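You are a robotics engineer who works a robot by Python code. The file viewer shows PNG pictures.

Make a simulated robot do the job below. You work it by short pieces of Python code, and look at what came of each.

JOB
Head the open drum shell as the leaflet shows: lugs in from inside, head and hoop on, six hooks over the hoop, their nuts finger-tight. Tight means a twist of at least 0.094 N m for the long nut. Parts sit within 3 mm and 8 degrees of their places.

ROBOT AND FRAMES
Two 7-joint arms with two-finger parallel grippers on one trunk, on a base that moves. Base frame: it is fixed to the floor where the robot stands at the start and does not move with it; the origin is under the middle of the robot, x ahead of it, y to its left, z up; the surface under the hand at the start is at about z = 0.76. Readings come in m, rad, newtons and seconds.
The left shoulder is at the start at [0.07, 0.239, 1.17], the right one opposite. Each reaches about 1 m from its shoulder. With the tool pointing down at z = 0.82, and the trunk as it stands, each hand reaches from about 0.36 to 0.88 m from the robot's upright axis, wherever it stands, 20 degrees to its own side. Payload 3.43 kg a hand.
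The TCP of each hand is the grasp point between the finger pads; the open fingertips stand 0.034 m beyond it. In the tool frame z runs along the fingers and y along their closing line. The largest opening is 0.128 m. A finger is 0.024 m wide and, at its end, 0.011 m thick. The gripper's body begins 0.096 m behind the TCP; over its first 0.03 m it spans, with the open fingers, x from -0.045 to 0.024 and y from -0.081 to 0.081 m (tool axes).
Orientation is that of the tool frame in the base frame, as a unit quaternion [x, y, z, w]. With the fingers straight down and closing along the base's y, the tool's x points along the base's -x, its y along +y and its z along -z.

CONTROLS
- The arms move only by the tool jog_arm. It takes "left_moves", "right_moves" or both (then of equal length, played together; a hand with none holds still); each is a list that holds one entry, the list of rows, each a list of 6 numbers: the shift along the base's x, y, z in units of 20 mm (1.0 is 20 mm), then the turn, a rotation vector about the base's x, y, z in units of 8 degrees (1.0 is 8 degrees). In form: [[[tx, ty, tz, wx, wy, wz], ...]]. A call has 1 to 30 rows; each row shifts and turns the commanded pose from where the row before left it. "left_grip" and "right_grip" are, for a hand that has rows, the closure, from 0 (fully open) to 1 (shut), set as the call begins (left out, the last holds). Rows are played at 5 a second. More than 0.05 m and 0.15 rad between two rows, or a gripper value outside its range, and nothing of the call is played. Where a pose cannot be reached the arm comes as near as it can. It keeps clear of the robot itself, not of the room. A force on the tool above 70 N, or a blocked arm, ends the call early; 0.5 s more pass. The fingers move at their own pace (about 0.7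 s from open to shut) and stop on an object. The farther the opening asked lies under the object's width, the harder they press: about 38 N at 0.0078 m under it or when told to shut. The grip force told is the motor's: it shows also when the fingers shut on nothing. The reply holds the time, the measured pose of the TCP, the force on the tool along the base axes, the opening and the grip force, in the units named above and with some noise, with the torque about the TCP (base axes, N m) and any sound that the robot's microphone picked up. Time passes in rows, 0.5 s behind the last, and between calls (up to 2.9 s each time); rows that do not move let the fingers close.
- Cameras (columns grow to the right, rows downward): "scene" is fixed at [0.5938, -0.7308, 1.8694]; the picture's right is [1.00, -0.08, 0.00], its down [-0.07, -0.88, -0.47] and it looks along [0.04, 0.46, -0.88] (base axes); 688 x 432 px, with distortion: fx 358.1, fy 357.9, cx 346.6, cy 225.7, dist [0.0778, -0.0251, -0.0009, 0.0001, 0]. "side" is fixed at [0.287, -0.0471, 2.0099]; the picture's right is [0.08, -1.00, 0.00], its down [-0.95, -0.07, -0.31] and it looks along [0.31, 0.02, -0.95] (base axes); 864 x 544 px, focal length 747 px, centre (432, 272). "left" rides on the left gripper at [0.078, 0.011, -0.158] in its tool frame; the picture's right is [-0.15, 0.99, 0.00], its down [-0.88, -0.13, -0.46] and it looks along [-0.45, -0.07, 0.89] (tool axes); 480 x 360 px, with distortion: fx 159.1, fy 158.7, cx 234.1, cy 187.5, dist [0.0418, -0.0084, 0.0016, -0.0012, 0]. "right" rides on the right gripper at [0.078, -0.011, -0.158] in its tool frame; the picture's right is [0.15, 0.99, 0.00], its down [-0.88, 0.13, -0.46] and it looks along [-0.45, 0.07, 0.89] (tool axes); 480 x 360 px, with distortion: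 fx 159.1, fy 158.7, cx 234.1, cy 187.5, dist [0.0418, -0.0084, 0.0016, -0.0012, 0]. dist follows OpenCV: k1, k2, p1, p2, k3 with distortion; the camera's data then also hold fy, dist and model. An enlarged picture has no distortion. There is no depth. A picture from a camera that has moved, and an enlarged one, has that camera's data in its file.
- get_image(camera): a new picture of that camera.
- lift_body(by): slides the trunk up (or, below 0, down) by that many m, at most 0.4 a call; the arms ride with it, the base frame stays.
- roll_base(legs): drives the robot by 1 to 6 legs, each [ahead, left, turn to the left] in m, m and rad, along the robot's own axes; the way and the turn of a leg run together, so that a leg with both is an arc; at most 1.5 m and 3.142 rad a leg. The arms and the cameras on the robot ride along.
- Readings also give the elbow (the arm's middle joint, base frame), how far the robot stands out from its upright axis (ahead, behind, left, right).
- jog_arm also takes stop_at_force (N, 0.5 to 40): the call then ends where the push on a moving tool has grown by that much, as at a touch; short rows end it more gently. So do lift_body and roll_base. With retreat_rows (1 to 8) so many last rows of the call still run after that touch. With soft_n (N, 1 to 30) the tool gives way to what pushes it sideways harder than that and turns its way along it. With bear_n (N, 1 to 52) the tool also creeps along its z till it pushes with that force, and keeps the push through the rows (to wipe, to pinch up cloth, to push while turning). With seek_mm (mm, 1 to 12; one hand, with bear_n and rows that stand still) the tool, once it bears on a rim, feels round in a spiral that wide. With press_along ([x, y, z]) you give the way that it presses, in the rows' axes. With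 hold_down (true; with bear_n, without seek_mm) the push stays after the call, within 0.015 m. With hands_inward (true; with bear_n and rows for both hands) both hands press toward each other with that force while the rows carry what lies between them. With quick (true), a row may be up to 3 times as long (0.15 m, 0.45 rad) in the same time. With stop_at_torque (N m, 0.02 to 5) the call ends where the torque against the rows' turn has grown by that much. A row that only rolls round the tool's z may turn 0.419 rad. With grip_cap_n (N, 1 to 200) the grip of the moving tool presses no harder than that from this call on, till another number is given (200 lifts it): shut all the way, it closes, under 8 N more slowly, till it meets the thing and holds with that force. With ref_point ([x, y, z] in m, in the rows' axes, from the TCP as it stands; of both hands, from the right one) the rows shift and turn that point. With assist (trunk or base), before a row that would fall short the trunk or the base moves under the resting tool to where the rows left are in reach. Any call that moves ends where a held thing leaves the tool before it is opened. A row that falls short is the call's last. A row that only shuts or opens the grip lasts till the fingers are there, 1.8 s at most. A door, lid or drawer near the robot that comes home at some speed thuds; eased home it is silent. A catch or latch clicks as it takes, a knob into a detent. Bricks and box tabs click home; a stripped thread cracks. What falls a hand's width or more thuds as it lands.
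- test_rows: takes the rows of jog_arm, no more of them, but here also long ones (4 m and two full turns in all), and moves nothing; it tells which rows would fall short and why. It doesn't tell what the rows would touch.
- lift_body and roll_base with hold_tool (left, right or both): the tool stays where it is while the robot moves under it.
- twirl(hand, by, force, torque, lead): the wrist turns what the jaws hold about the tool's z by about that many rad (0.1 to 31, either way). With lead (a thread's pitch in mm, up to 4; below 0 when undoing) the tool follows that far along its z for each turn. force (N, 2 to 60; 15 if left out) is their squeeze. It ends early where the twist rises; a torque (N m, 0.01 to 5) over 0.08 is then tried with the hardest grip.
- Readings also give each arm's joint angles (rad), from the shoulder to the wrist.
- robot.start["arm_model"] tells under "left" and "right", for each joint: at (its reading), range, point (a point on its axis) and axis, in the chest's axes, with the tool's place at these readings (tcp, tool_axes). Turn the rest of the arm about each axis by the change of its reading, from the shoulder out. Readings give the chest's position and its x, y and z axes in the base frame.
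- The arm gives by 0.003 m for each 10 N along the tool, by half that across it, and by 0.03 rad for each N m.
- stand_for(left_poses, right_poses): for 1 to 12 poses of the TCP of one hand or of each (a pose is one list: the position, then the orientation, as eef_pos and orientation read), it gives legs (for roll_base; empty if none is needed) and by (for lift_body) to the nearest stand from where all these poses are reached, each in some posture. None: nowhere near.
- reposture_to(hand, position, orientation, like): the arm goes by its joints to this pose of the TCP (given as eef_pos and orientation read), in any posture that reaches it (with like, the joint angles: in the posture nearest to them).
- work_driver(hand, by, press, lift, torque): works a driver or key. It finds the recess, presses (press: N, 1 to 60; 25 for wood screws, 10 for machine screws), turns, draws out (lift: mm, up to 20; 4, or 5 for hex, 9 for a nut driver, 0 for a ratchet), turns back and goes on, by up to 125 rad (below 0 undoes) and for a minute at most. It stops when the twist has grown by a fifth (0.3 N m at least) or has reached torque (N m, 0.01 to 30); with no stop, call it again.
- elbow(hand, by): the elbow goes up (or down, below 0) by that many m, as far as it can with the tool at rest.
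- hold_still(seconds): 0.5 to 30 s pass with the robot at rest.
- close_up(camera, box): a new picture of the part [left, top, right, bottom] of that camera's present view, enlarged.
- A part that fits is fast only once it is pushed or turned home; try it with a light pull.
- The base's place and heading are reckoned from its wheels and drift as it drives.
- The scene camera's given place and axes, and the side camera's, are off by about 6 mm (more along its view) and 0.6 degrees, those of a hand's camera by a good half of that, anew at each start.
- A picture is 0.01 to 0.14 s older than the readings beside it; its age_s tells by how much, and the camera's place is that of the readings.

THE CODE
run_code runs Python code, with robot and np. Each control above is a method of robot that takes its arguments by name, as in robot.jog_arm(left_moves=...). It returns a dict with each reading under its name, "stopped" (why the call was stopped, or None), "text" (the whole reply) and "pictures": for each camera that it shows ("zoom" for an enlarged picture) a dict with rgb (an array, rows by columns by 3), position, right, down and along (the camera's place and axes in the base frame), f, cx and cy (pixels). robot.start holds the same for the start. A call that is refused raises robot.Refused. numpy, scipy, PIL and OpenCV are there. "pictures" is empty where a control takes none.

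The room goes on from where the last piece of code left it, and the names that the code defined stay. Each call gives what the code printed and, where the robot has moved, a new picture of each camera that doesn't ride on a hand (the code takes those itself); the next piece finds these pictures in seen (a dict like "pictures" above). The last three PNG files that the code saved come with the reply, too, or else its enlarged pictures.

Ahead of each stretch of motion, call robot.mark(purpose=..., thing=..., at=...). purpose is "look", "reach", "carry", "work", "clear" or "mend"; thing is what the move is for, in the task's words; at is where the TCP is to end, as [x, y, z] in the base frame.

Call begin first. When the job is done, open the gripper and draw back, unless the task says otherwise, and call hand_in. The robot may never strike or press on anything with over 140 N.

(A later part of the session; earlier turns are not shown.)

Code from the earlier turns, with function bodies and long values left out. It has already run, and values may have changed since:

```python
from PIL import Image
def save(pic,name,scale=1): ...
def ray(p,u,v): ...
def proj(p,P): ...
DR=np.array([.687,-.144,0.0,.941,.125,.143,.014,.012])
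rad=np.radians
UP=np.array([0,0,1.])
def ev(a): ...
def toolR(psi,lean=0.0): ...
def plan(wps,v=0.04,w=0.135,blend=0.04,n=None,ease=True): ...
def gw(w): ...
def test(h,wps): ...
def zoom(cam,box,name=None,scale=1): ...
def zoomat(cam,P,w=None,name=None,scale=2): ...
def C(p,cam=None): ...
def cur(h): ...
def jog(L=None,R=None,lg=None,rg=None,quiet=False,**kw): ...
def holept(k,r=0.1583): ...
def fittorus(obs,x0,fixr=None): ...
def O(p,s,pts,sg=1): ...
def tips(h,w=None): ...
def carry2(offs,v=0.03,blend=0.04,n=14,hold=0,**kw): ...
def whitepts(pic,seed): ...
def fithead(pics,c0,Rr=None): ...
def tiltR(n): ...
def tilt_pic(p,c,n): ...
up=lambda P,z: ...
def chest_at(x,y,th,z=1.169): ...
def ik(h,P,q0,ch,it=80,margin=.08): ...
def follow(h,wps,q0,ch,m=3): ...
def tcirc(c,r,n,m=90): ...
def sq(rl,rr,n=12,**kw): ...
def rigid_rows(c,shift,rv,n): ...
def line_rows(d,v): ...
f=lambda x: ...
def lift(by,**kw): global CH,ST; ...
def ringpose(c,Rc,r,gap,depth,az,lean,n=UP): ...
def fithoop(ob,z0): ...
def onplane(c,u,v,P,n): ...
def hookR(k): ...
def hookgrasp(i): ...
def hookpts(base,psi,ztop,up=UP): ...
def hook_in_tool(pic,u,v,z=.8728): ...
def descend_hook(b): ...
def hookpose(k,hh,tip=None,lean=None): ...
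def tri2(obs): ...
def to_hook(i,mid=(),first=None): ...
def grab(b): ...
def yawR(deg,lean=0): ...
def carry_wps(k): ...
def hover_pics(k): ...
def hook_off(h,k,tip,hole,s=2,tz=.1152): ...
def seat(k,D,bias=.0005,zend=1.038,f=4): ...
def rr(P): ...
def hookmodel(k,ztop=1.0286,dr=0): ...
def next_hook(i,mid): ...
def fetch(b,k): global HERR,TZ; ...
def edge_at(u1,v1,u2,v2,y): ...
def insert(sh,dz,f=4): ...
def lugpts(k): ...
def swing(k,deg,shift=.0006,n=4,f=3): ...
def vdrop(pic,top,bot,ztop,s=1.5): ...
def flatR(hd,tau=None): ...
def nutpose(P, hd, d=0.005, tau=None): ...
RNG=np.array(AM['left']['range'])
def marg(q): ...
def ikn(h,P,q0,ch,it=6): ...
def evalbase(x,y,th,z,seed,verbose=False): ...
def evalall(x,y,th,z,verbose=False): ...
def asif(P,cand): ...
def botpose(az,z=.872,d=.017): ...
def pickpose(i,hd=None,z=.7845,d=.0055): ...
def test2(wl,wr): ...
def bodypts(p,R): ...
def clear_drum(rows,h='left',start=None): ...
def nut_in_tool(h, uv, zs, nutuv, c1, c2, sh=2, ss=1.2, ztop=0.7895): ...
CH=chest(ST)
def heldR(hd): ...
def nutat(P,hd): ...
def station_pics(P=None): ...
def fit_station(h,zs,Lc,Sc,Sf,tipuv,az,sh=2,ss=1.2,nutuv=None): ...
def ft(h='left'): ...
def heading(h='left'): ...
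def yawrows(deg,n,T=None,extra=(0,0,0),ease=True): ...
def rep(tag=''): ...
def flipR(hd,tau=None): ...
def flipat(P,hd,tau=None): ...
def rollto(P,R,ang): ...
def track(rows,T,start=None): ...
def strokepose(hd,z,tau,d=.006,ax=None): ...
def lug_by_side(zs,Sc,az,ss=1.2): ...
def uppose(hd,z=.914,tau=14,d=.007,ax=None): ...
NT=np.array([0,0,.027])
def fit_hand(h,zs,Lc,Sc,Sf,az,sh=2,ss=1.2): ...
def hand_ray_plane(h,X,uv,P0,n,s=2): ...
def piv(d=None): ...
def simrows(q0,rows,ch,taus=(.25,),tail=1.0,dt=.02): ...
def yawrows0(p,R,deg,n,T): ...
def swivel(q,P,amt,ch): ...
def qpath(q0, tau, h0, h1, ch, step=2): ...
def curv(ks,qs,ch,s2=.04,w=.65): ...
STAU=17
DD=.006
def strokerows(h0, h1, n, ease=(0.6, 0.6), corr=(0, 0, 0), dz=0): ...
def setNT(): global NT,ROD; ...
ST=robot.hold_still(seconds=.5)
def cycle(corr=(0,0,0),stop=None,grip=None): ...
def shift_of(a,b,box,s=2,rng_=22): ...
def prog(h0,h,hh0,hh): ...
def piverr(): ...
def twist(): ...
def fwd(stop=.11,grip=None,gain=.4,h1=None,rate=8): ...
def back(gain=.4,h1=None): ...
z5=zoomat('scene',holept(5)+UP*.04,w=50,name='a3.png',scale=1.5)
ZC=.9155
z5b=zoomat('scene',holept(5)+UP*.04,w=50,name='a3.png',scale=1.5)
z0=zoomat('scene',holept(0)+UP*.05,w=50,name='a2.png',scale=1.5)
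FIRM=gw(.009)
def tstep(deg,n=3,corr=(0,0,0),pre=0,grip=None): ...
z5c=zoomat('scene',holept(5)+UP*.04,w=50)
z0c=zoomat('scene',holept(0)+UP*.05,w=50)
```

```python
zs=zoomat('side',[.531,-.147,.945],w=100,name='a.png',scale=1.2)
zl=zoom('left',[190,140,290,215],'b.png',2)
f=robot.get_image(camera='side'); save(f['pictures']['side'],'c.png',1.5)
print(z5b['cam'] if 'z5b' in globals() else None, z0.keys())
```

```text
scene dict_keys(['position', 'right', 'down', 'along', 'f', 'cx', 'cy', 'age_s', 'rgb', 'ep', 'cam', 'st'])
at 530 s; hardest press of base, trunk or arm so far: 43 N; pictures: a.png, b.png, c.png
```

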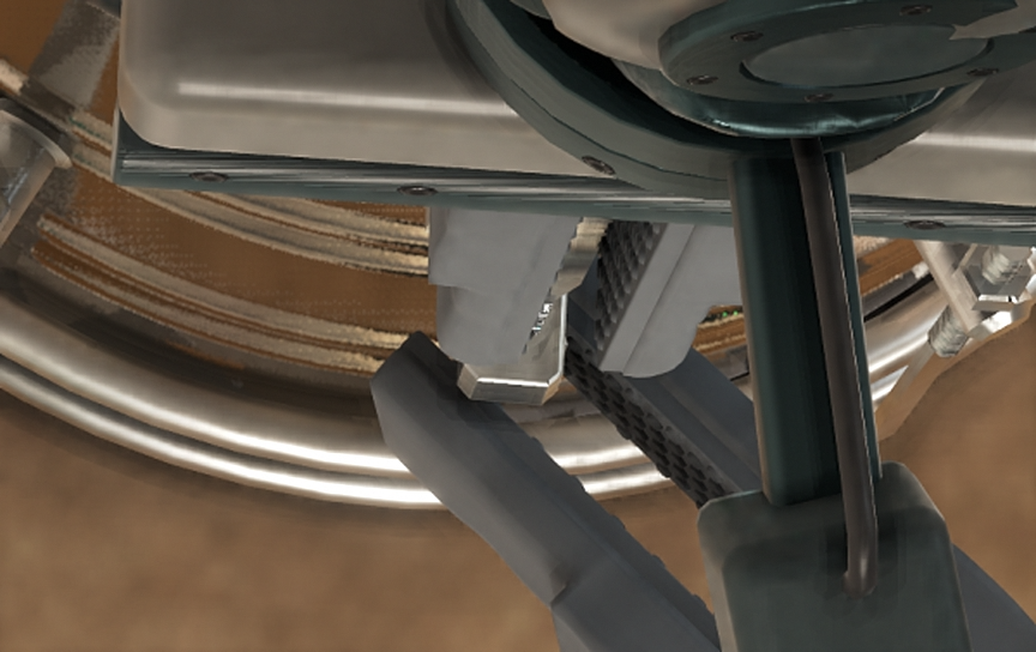

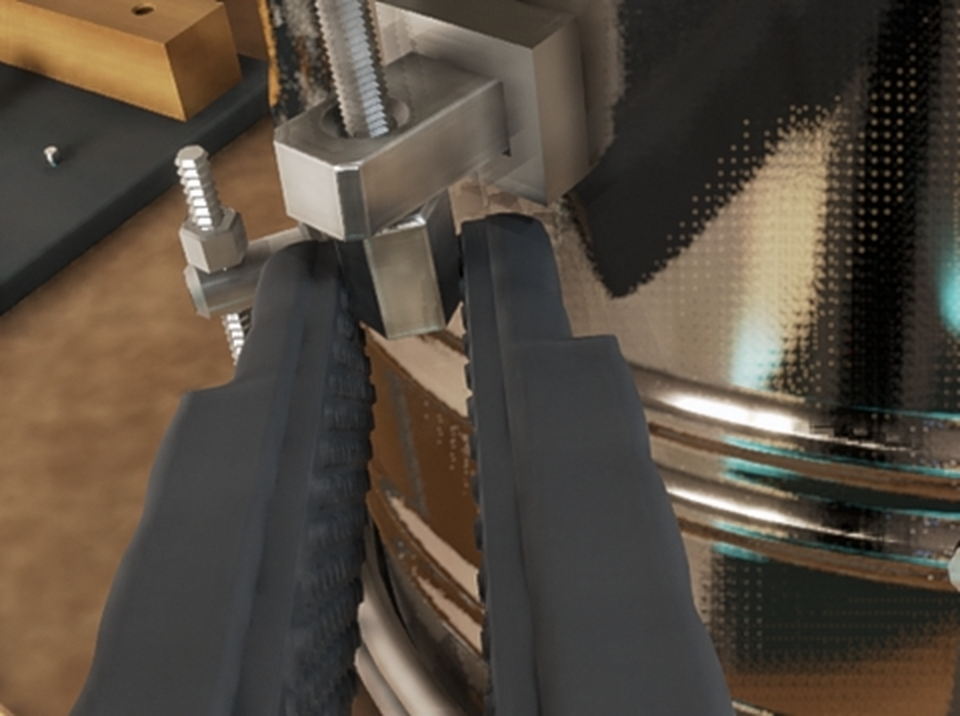

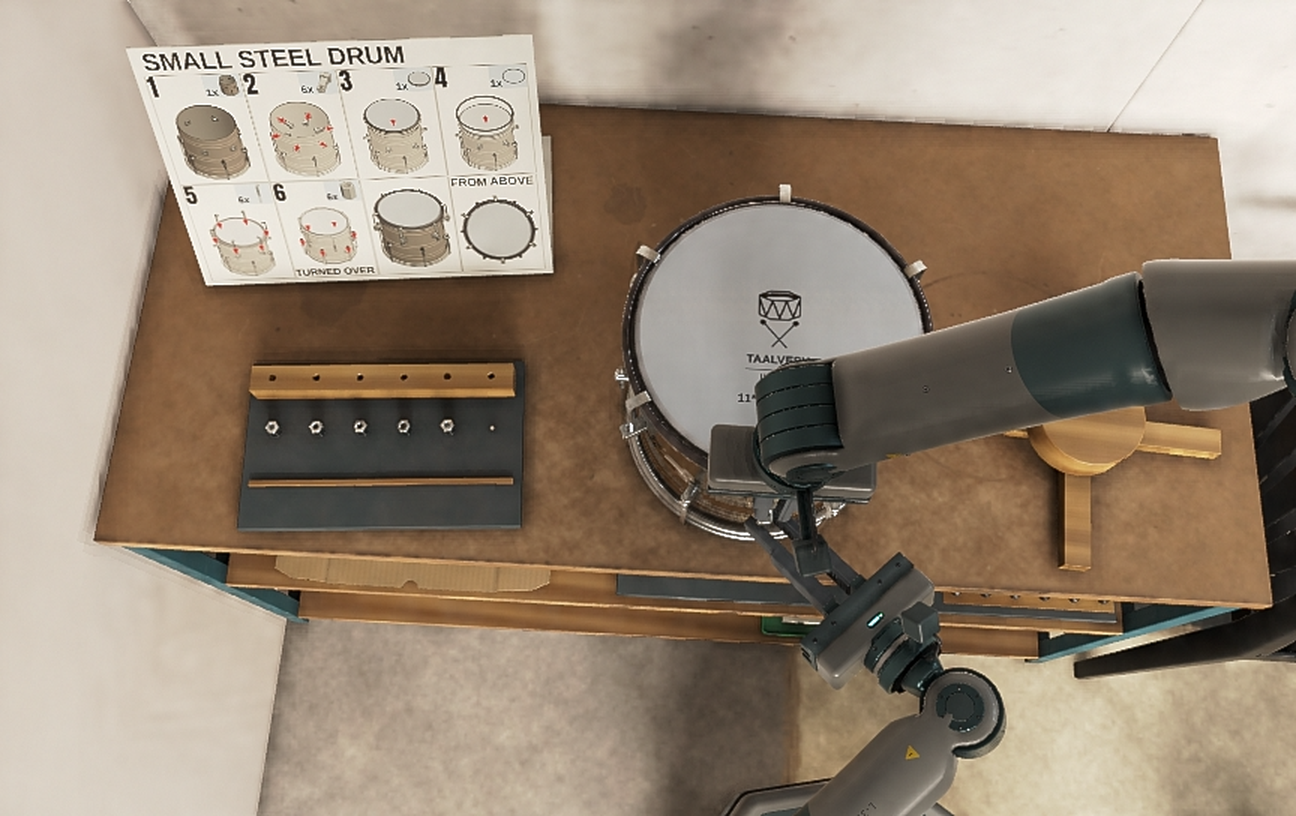

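```python
r=robot.get_image(camera='right'); print(r.keys()); print(r['text'][:1500])
save(r['pictures']['right'],'a.png',2)
zr=zoom('right',[170,150,300,250],'b.png',2)
```

```text
dict_keys(['stopped', 'text', 'taken', 'pictures'])
taken
at 530 s; hardest press of base, trunk or arm so far: 43 N; pictures: a.png, b.png
```

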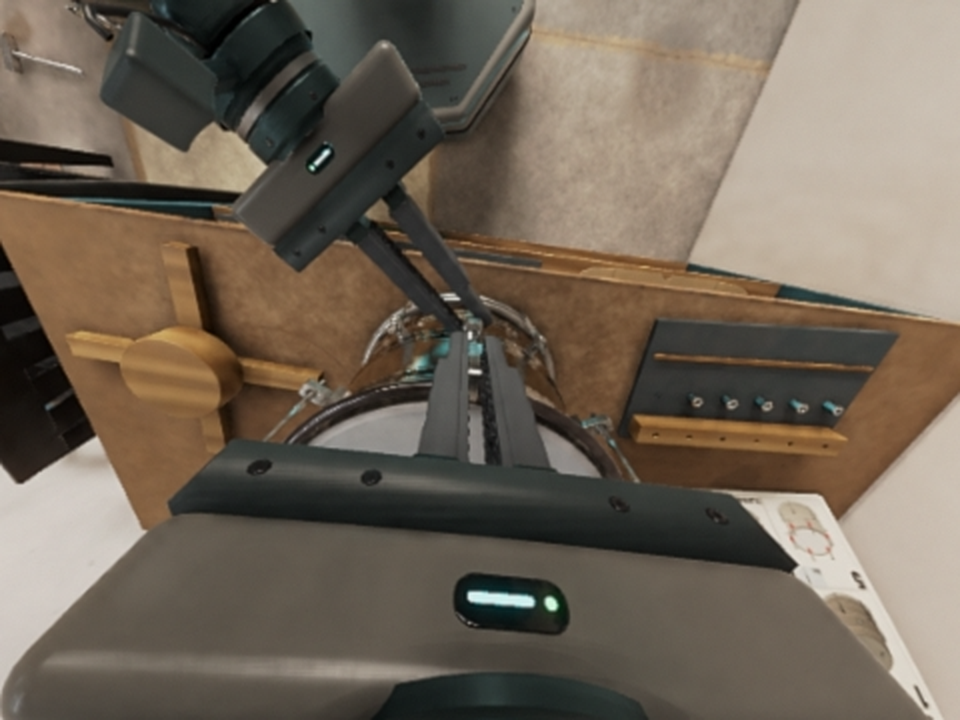

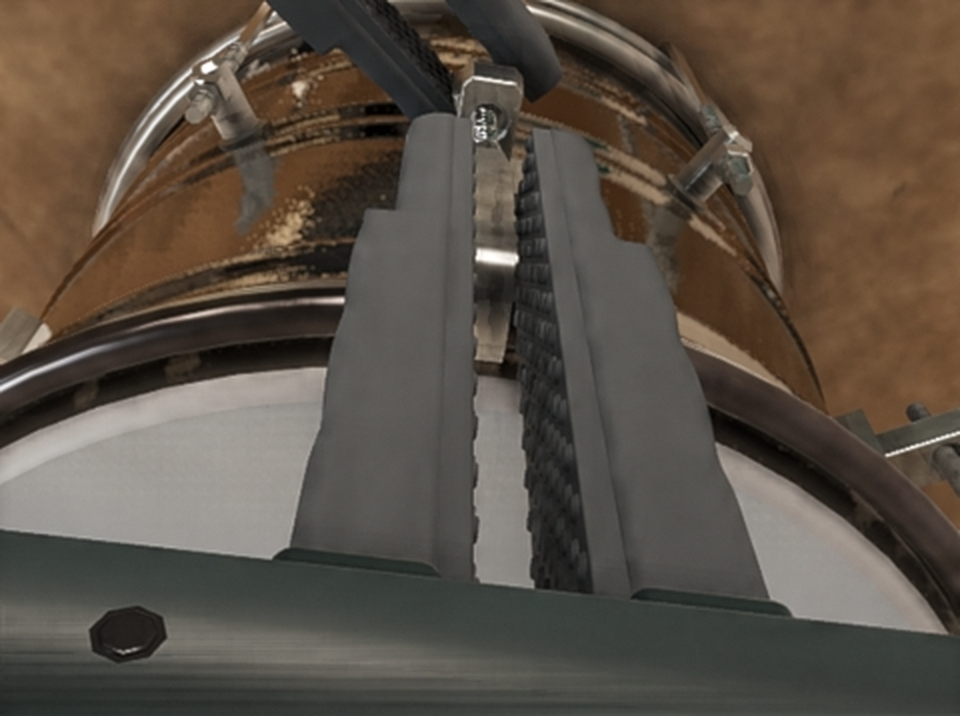

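```python
robot.mark(purpose='work',thing='nut',at=cur('left')[0].tolist())
zl0=zoom('left',[205,145,265,190])
back(gain=.5)
T=tstep(30,n=5,pre=2)
if abs(T)<.16 and not ST['stopped']: T=tstep(30,n=5)
zl1=zoom('left',[205,145,265,190])
Image.fromarray(np.hstack([np.asarray(zl0['rgb']),np.asarray(zl1['rgb'])]).astype(np.uint8)).resize((1600,600)).save('a.png')
zz=zoomat('side',[.531,-.147,.945],w=100,name='b.png',scale=1.2)
```

```text
back hd -14.9 nut [ 1.1  1.6 -0.4] FL [-0.4  0.6  0.3] Tz -0.013 w 0.019 | R [ 1.6 -2.1  0.8] [1.7, -2.7, -2.2] -0.07  []
hd 15.0 twist L 0.019 R 0.070 F [ 0.37  0.82 -0.18] [2.35, -0.1, -0.88] w 0.0138 22.8  []
hd 45.1 twist L 0.153 R 0.120 F [-3.68  4.39  2.05] [2.64, 1.16, -1.33] w 0.0121 16.8  []
at 536 s; hardest press of base, trunk or arm so far: 43 N; pictures: scene, side, a.png, b.png
```

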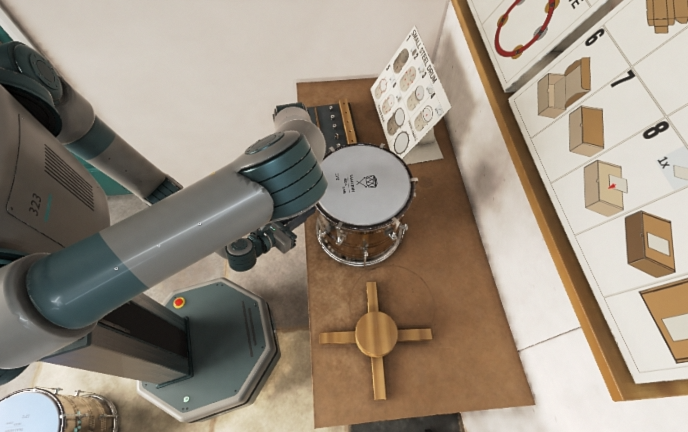

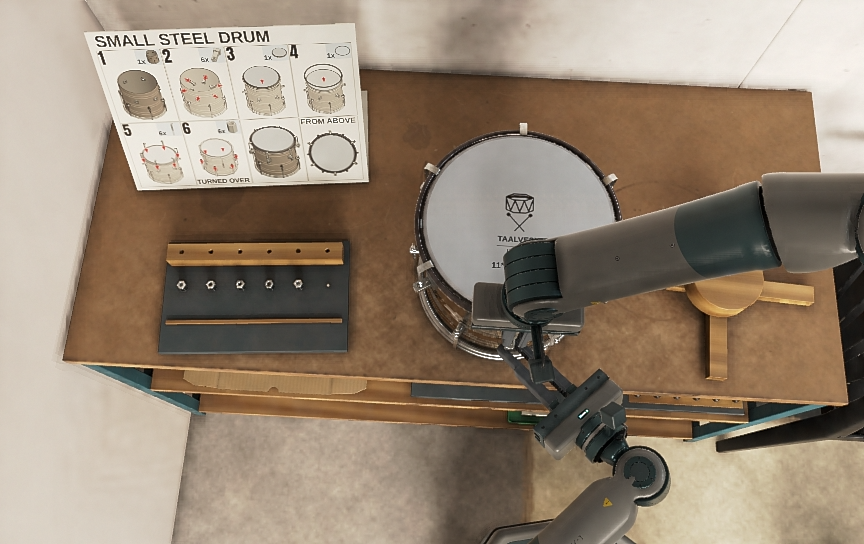

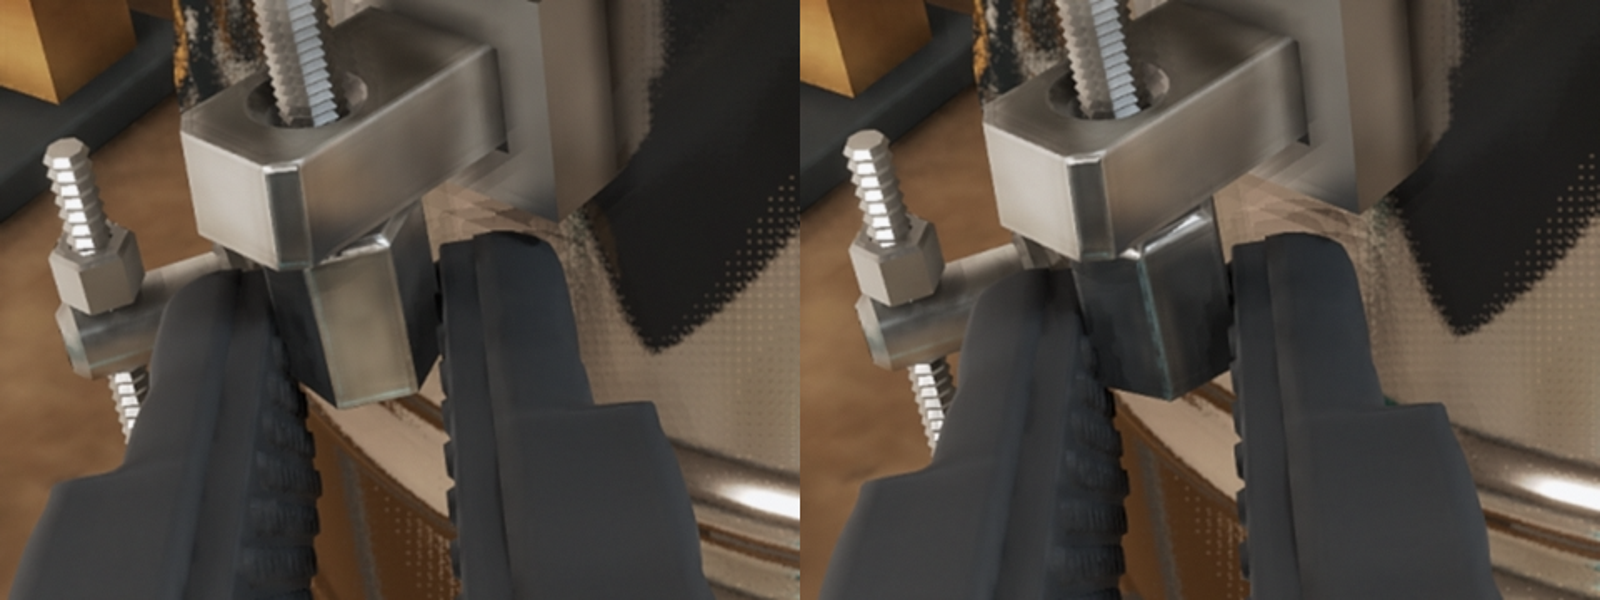

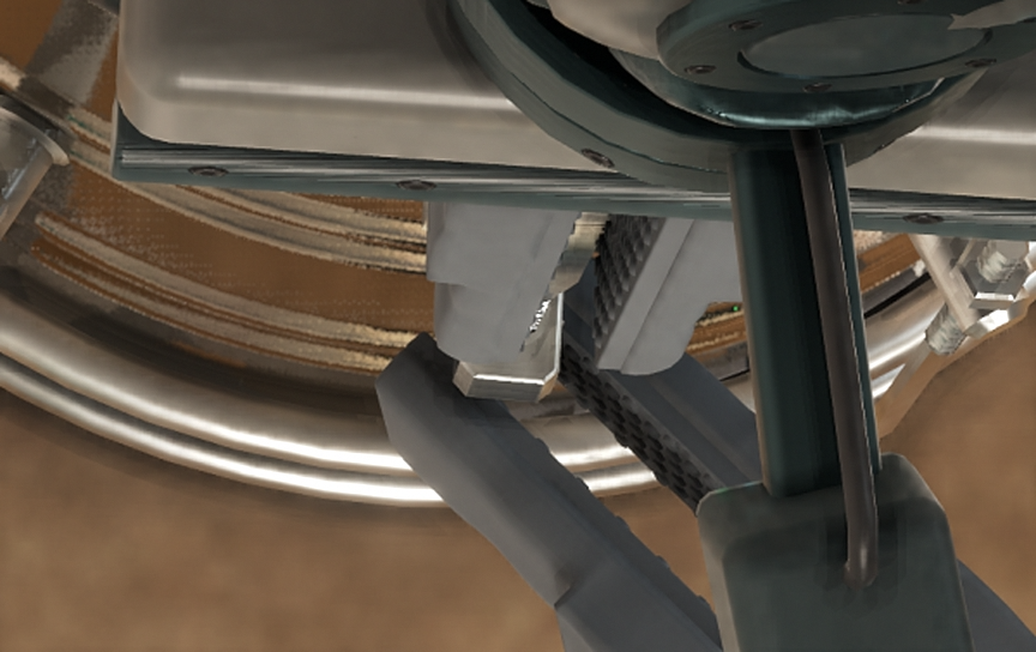

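```python
back(gain=.5)
T=tstep(20,n=4,pre=2)
if max(abs(T),ST['right_ft_torque'][2])<.18 and not ST['stopped']: T=tstep(20,n=4)
if max(abs(T),ST['right_ft_torque'][2])<.18 and not ST['stopped']: T=tstep(20,n=4)
zl2=zoom('left',[205,145,265,190])
Image.fromarray(np.hstack([np.asarray(zl1['rgb']),np.asarray(zl2['rgb'])]).astype(np.uint8)).resize((1600,600)).save('a.png')
zz=zoomat('side',[.531,-.147,.945],w=100,name='b.png',scale=1.2)
print(ST['text'])
```

```text
back hd -14.8 nut [3.1 2.3 0. ] FL [-0.5  0.3 -0.2] Tz -0.014 w 0.0196 | R [ 3.3 -0.2 -0.2] [1.9, -0.3, -0.2] -0.02  []
hd 4.8 twist L 0.136 R 0.100 F [ 0.12 -0.14 -0.23] [2.12, 0.54, -1.22] w 0.0124 18.5  []
hd 24.6 twist L 0.211 R 0.200 F [ 0.16  1.76 -0.2 ] [1.71, -0.36, -1.27] w 0.0129 20.9  []
clock: 542.1
left_eef_pos: [0.5095, -0.1594, 0.9237]
left_orientation: [0.784, 0.173, 0.582, -0.125]
left_ft_force: [-0.1, 1.5, -0.9]
left_mean force: [0.16, 1.76, -0.2]
left_ft_torque: [-0.04, 0.06, -0.17]
left_gripper_width: 0.0129
left_gripper_force: 20.9
left_joint angles: [0.117, 0.337, -1.026, 1.946, -0.958, -1.34, -1.787]
left_elbow: [0.0716, -0.0089, 0.9748]
right_eef_pos: [0.5241, -0.148, 1.0398]
right_orientation: [-0.007, 1.0, -0.005, 0.0]
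right_ft_force: [2.0, -1.0, -1.2]
right_mean force: [1.71, -0.36, -1.27]
right_ft_torque: [-0.13, -0.03, 0.2]
right_gripper_width: 0.009
right_gripper_force: 37.5
right_joint angles: [1.796, -0.122, -2.182, 1.532, -1.272, 0.97, -1.438]
right_elbow: [0.5272, -0.4319, 1.4643]
left joints allow a turn about the tool's z of: [2.094, -3.142]
trunk travel left (down, up): [-0.866, 0.074]
robot x, y, heading: [0.0199, -0.3834, 0.224]
stands out: [0.595, 0.299, 0.432, 0.305]
chest position: [0.0244, -0.3805, 1.387]
chest axes: [[0.9748, 0.2232, -0.0038], [-0.2232, 0.9748, -0.001], [0.0035, 0.0019, 1.0]]
hardest press of base, trunk or arm so far: 43 N
stops so far: 1
at 542 s; hardest press of base, trunk or arm so far: 43 N; pictures: scene, side, a.png, b.png
```

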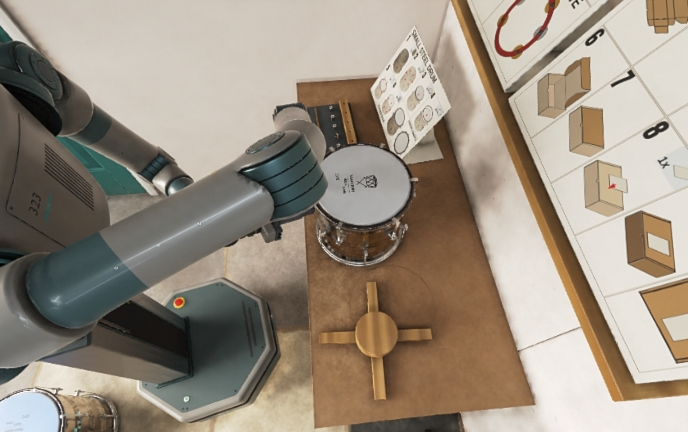

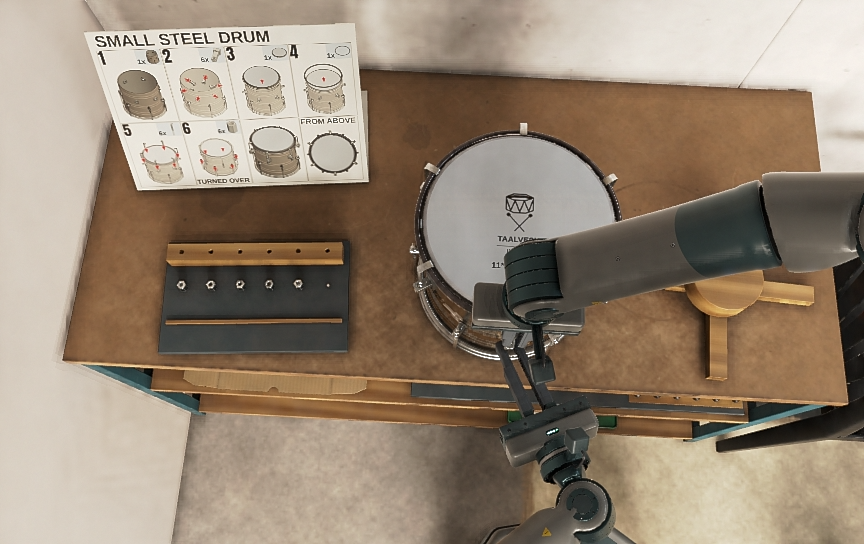

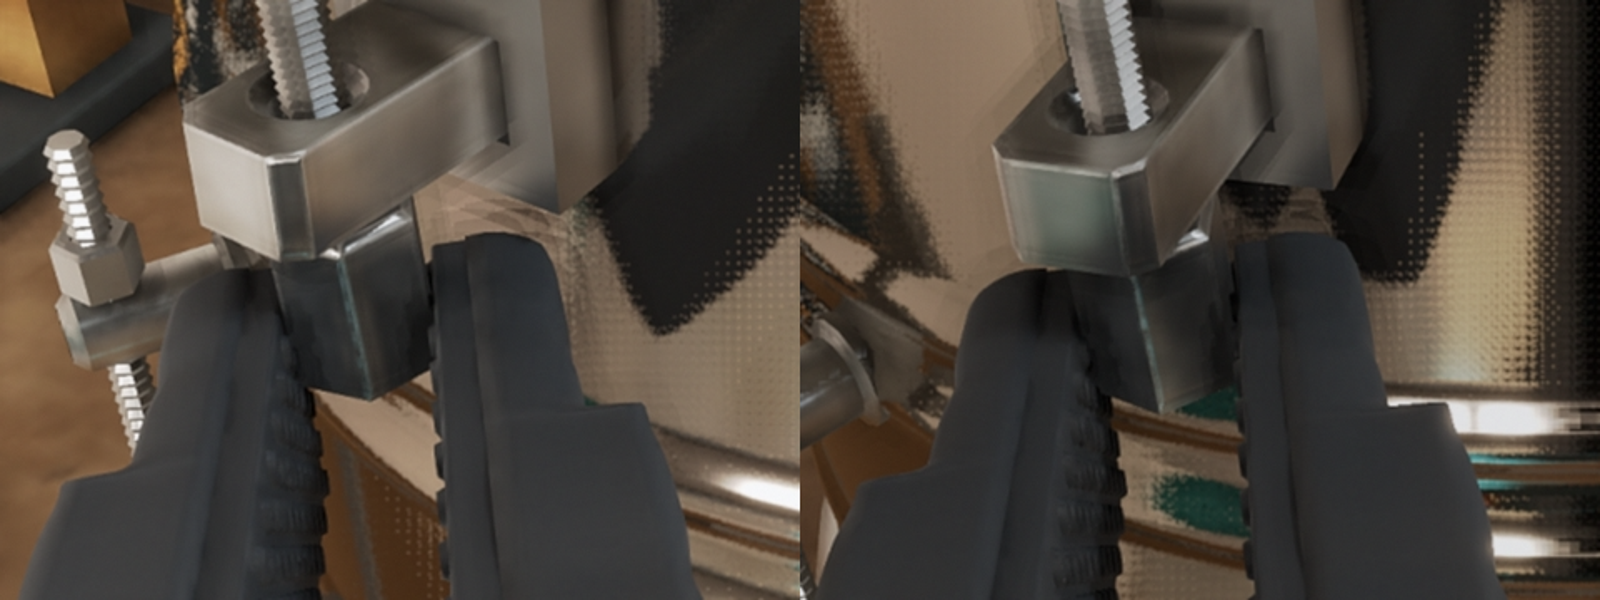

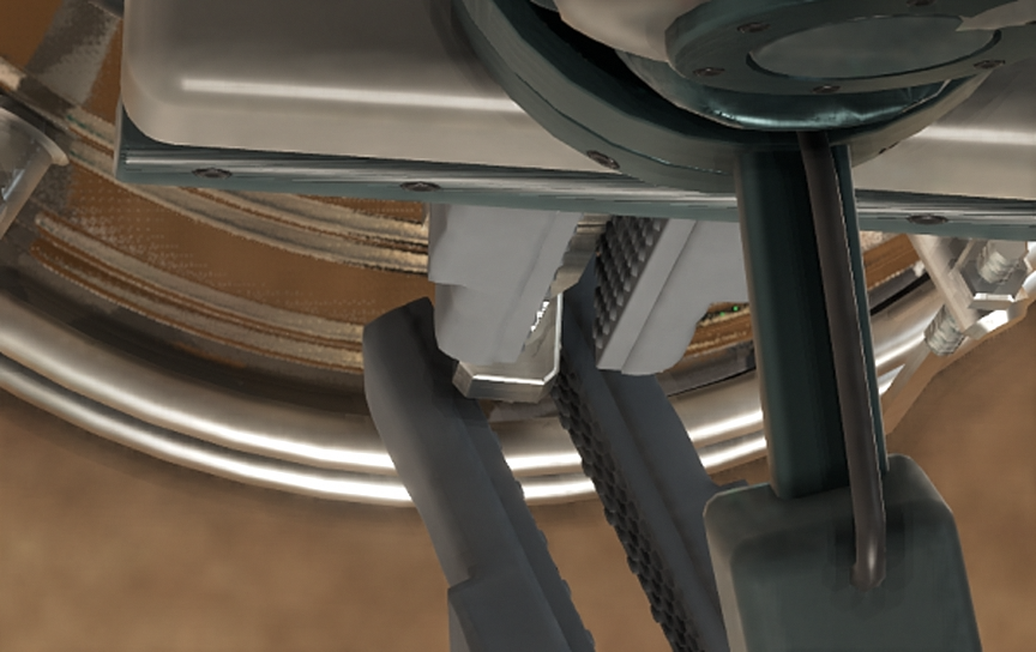

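```python
c0=np.array([DR[0]+.004,DR[1]-.002,0])
P210=c0+ev(rad(211))*.1583+UP*.872
za=zoomat('side',P210,w=72,name='a.png',scale=1.2)
zb=zoomat('right',P210,w=50,name='b.png',scale=2)
zc=zoomat('scene',c0+UP*.88,w=114,name='c.png',scale=1.6)
print(proj(C(za),P210)*1.2,proj(C(zb),P210)*2,proj(C(zc),P210)*1.6)
```

```text
[[519.1274 326.098 ]] [[478.8429 359.5172]] [[151.4862 604.587 ]]
at 542 s; hardest press of base, trunk or arm so far: 43 N; pictures: a.png, b.png, c.png
```

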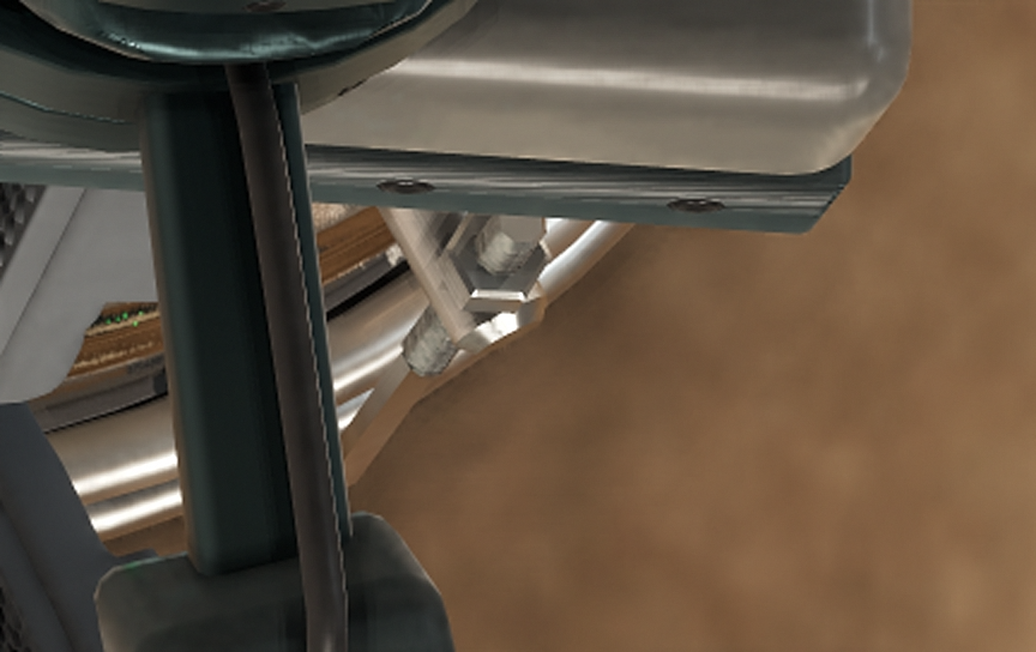

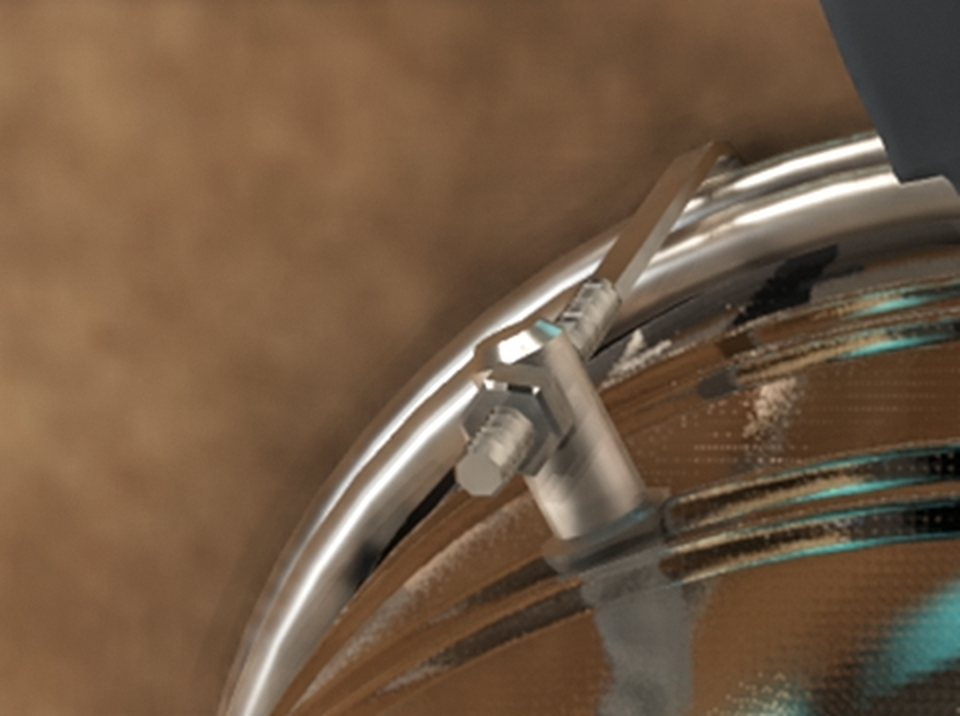

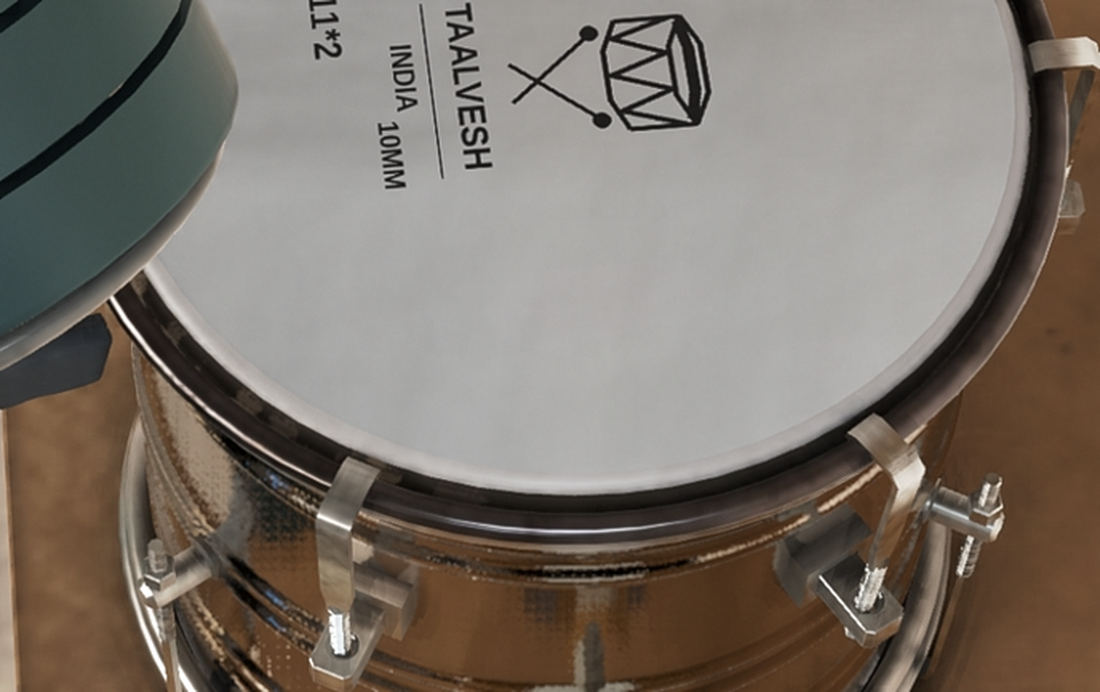

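```python
def tri3(items):
    A=np.zeros((3,3));b=np.zeros(3);rs=[]
    for pic,u,v in items:
        o,d=ray(C(pic),u,v); d=d/np.linalg.norm(d); M=np.eye(3)-np.outer(d,d); A+=M;b+=M@o; rs.append((o,M))
    x=np.linalg.solve(A,b); return x,[round(float(np.linalg.norm(M@(x-o)))*1000,1) for o,M in rs]
for nm,it in(('end',[(za,502/1.2,325/1.2),(zb,522/2,345/2),(zc,150/1.6,597/1.6)]),('rodtop',[(za,520/1.2,220/1.2),(zb,480/2,473/2),(zc,157/1.6,546/1.6)]),('root',[(zb,600/2,520/2),(zc,205/1.6,560/1.6)])):
    x,r=tri3(it); d=x-c0; print(nm,x.round(4),r,np.hypot(*d[:2]).round(4),np.degrees(np.arctan2(d[1],d[0]))%360)
q=np.array(ST['left_joint angles']); print(q,RNG)
```

```text
end [ 0.5537 -0.2242  0.8705] [1.7, 1.6, 0.4] 0.1573 209.90994531558235
rodtop [ 0.558  -0.2216  0.9002] [1.5, 1.4, 0.3] 0.1522 209.87997356776356
root [ 0.5716 -0.2127  0.8715] [0.6, 0.6] 0.136 209.48216699968353
[ 0.117  0.337 -1.026  1.946 -0.958 -1.34  -1.787] [[-1.1519  2.9671]
 [-0.4014  2.5656]
 [-2.5656  2.5656]
 [ 0.0349  2.5133]
 [-2.8623  2.8623]
 [-2.0071  2.0071]
 [-3.002   3.002 ]]
at 542 s; hardest press of base, trunk or arm so far: 43 N; pictures: none, as the robot has not moved
```

```python
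DR[0],DR[1]=c0[:2]
def botpose(az,z=.871,r=.141,tau=10,c=None):
    c=DR if c is None else c
    return nutpose(np.array([c[0],c[1],z])+ev(rad(az))*r,rad(az)+np.pi,d=0,tau=rad(tau))
q=np.array(ST['left_joint angles']); p,R=cur('left')
for tau in(4,10,16):
    wps=[(p-R[:,2]*.03,R),botpose(210,r=.185,tau=tau),botpose(210,tau=tau)]+[botpose(a,tau=tau) for a in range(200,140,-10)]+[botpose(150,r=.19,tau=tau)]
    w,o=follow('left',wps,q,CH)
    print('tau',tau,w)
    for qq,e,el in o: print(qq.round(2),round(e,4),el.round(3))
print(test('left',[(p-R[:,2]*.03,R),botpose(210,r=.185),botpose(210)]+[botpose(a) for a in range(200,140,-10)]))
```

```text
tau 4 0.00025667309448584093
[ 0.08  0.34 -1.04  2.   -0.99 -1.37 -1.8 ] 0.0001 [ 0.056 -0.008  0.977]
[ 0.1   0.08 -1.14  1.48 -1.4  -1.41 -1.46] 0.0001 [ 0.087 -0.117  0.961]
[ 0.16  0.09 -1.1   1.44 -1.35 -1.36 -1.45] 0.0002 [ 0.112 -0.108  0.966]
[ 0.15  0.26 -1.14  1.59 -1.31 -1.22 -1.43] 0.0 [ 0.09  -0.038  0.972]
[ 0.16  0.42 -1.18  1.68 -1.29 -1.07 -1.36] 0.0 [0.078 0.029 0.992]
[ 0.21  0.58 -1.22  1.71 -1.32 -0.91 -1.23] 0.0 [0.075 0.089 1.021]
[ 0.28  0.7  -1.26  1.69 -1.45 -0.74 -1.  ] 0.0 [0.079 0.136 1.055]
[ 0.39  0.79 -1.35  1.61 -1.71 -0.63 -0.64] 0.0 [0.097 0.171 1.09 ]
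[ 0.57  0.84 -1.53  1.48 -2.04 -0.65 -0.2 ] 0.0 [0.132 0.193 1.125]
[ 0.53  0.92 -1.54  1.53 -2.07 -0.71 -0.19] 0.0003 [0.103 0.211 1.14 ]
tau 10 0.00029053909278121384
[ 0.08  0.34 -1.04  2.   -0.99 -1.37 -1.8 ] 0.0001 [ 0.056 -0.008  0.977]
[ 0.09  0.09 -1.12  1.58 -1.28 -1.41 -1.57] 0.0 [ 0.085 -0.113  0.961]
[ 0.15  0.1  -1.08  1.54 -1.22 -1.36 -1.56] 0.0002 [ 0.11  -0.104  0.965]
[ 0.14  0.27 -1.11  1.68 -1.16 -1.22 -1.56] 0.0 [ 0.087 -0.034  0.973]
[ 0.16  0.44 -1.14  1.77 -1.12 -1.05 -1.52] 0.0 [0.074 0.034 0.993]
[ 0.2   0.59 -1.17  1.8  -1.12 -0.87 -1.41] 0.0 [0.069 0.094 1.024]
[ 0.25  0.72 -1.18  1.78 -1.22 -0.65 -1.23] 0.0 [0.069 0.14  1.058]
[ 0.31  0.81 -1.19  1.7  -1.52 -0.45 -0.86] 0.0001 [0.076 0.172 1.088]
[ 0.52  0.87 -1.41  1.57 -2.   -0.46 -0.26] 0.0 [0.116 0.201 1.129]
[ 0.48  0.96 -1.44  1.62 -2.03 -0.52 -0.24] 0.0003 [0.088 0.219 1.147]
tau 16 0.00024351160552384368
[ 0.08  0.34 -1.04  2.   -0.99 -1.37 -1.8 ] 0.0001 [ 0.056 -0.008  0.977]
[ 0.09  0.09 -1.1   1.66 -1.16 -1.42 -1.67] 0.0 [ 0.085 -0.111  0.961]
[ 0.15  0.1  -1.05  1.62 -1.1  -1.37 -1.67] 0.0002 [ 0.111 -0.101  0.966]
[ 0.14  0.27 -1.08  1.75 -1.02 -1.23 -1.69] 0.0 [ 0.088 -0.032  0.973]
[ 0.16  0.44 -1.11  1.84 -0.95 -1.06 -1.67] 0.0 [0.075 0.036 0.994]
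[ 0.19  0.6  -1.13  1.88 -0.9  -0.86 -1.61] 0.0 [0.068 0.097 1.026]
[ 0.24  0.73 -1.13  1.85 -0.93 -0.62 -1.5 ] 0.0 [0.066 0.144 1.061]
[ 0.25  0.81 -1.06  1.78 -1.08 -0.32 -1.32] 0.0001 [0.062 0.17  1.084]
[ 0.04  0.64 -0.51  1.65 -1.33  0.29 -1.29] 0.0 [0.022 0.113 1.035]
[-0.08  0.66 -0.39  1.7  -1.24  0.35 -1.41] 0.0 [-0.022  0.115  1.041]
every row is in reach
at 542 s; hardest press of base, trunk or arm so far: 43 N; pictures: scene, side
```

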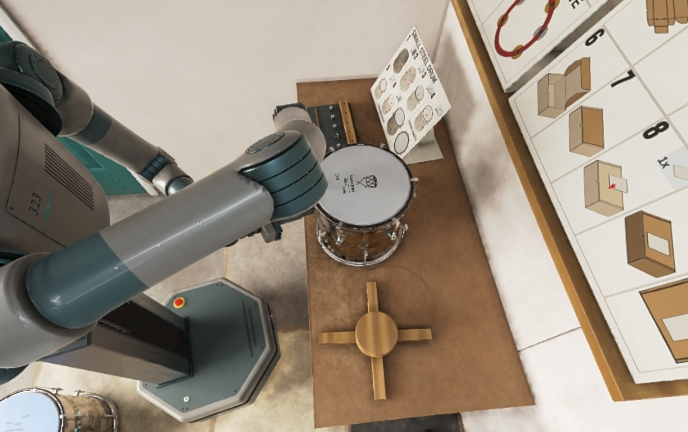

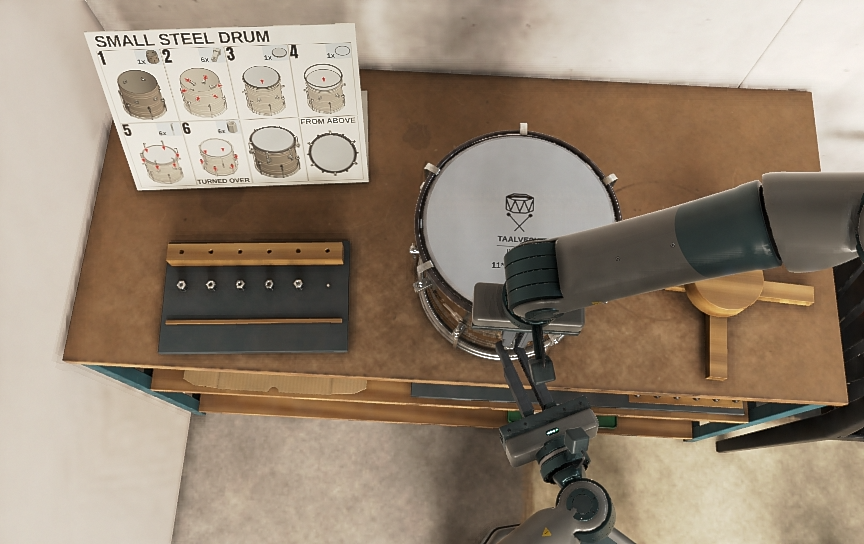

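```python
def botpose(az,z=.871,r=.141,tau=4,c=None):
    c=DR if c is None else c
    return nutpose(np.array([c[0],c[1],z])+ev(rad(az))*r,rad(az)+np.pi,d=0,tau=rad(tau))
def pad(a,n,front=0):
    a=np.r_[np.zeros((front,6)),a]; return np.r_[a,np.zeros((n-len(a),6))]
def to_post(az=210,r=.144,dry=False):
    p,R=cur('left'); pr,Rr=cur('right')
    wl=[(p-R[:,2]*.028,R),botpose(az,r=.182),botpose(az,r=r)]
    a=plan([(p,R)]+wl,v=.02,blend=.015); b=plan([(pr,Rr),(pr+UP*.04,toolR(0))],v=.012)
    n=len(a)+1; a=pad(a,n,1); b=pad(b,n,2)
    if dry: print(n,robot.test_rows(left_moves=[a.tolist()],right_moves=[b.tolist()])['text']); return
    robot.mark(purpose='reach',thing='drum shell',at=wl[-1][0].tolist())
    jog(a,b,gw(.032),gw(.03))
to_post(dry=True)
zs_before=zoom('side',[390,100,650,380])
to_post()
zl=zoom('left',[190,140,290,215],'a.png',2)
zr=zoom('right',[190,140,290,215],'b.png',2)
zz=zoomat('side',[.545,-.19,.92],w=120,name='c.png',scale=1.2)
```

```text
11 every row is in reach
left [ 0.5366 -0.2394  0.8728] F [-0.1, 0.3, -0.3] T [0.0, 0.01, 0.02] w 0.0321 0.0 q [ 0.16  0.08 -1.12  1.45 -1.35 -1.39 -1.46]
right [ 0.5233 -0.1476  1.082 ] F [-0.6, 0.7, 0.5] T [0.01, -0.02, 0.03] w 0.0304 0.0 q [ 1.85 -0.09 -2.13  1.57 -1.24  1.01 -1.44]
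t 545.7 stop None ["left joints allow a turn about the tool's z of: [1.571, -4.363]", "right joints allow a turn about the tool's z of: [4.712, -1.571]", 'hardest press of base, trunk or arm so far: 43 N', 'stops so far: 1']
at 546 s; hardest press of base, trunk or arm so far: 43 N; pictures: scene, side, a.png, b.png, c.png
```

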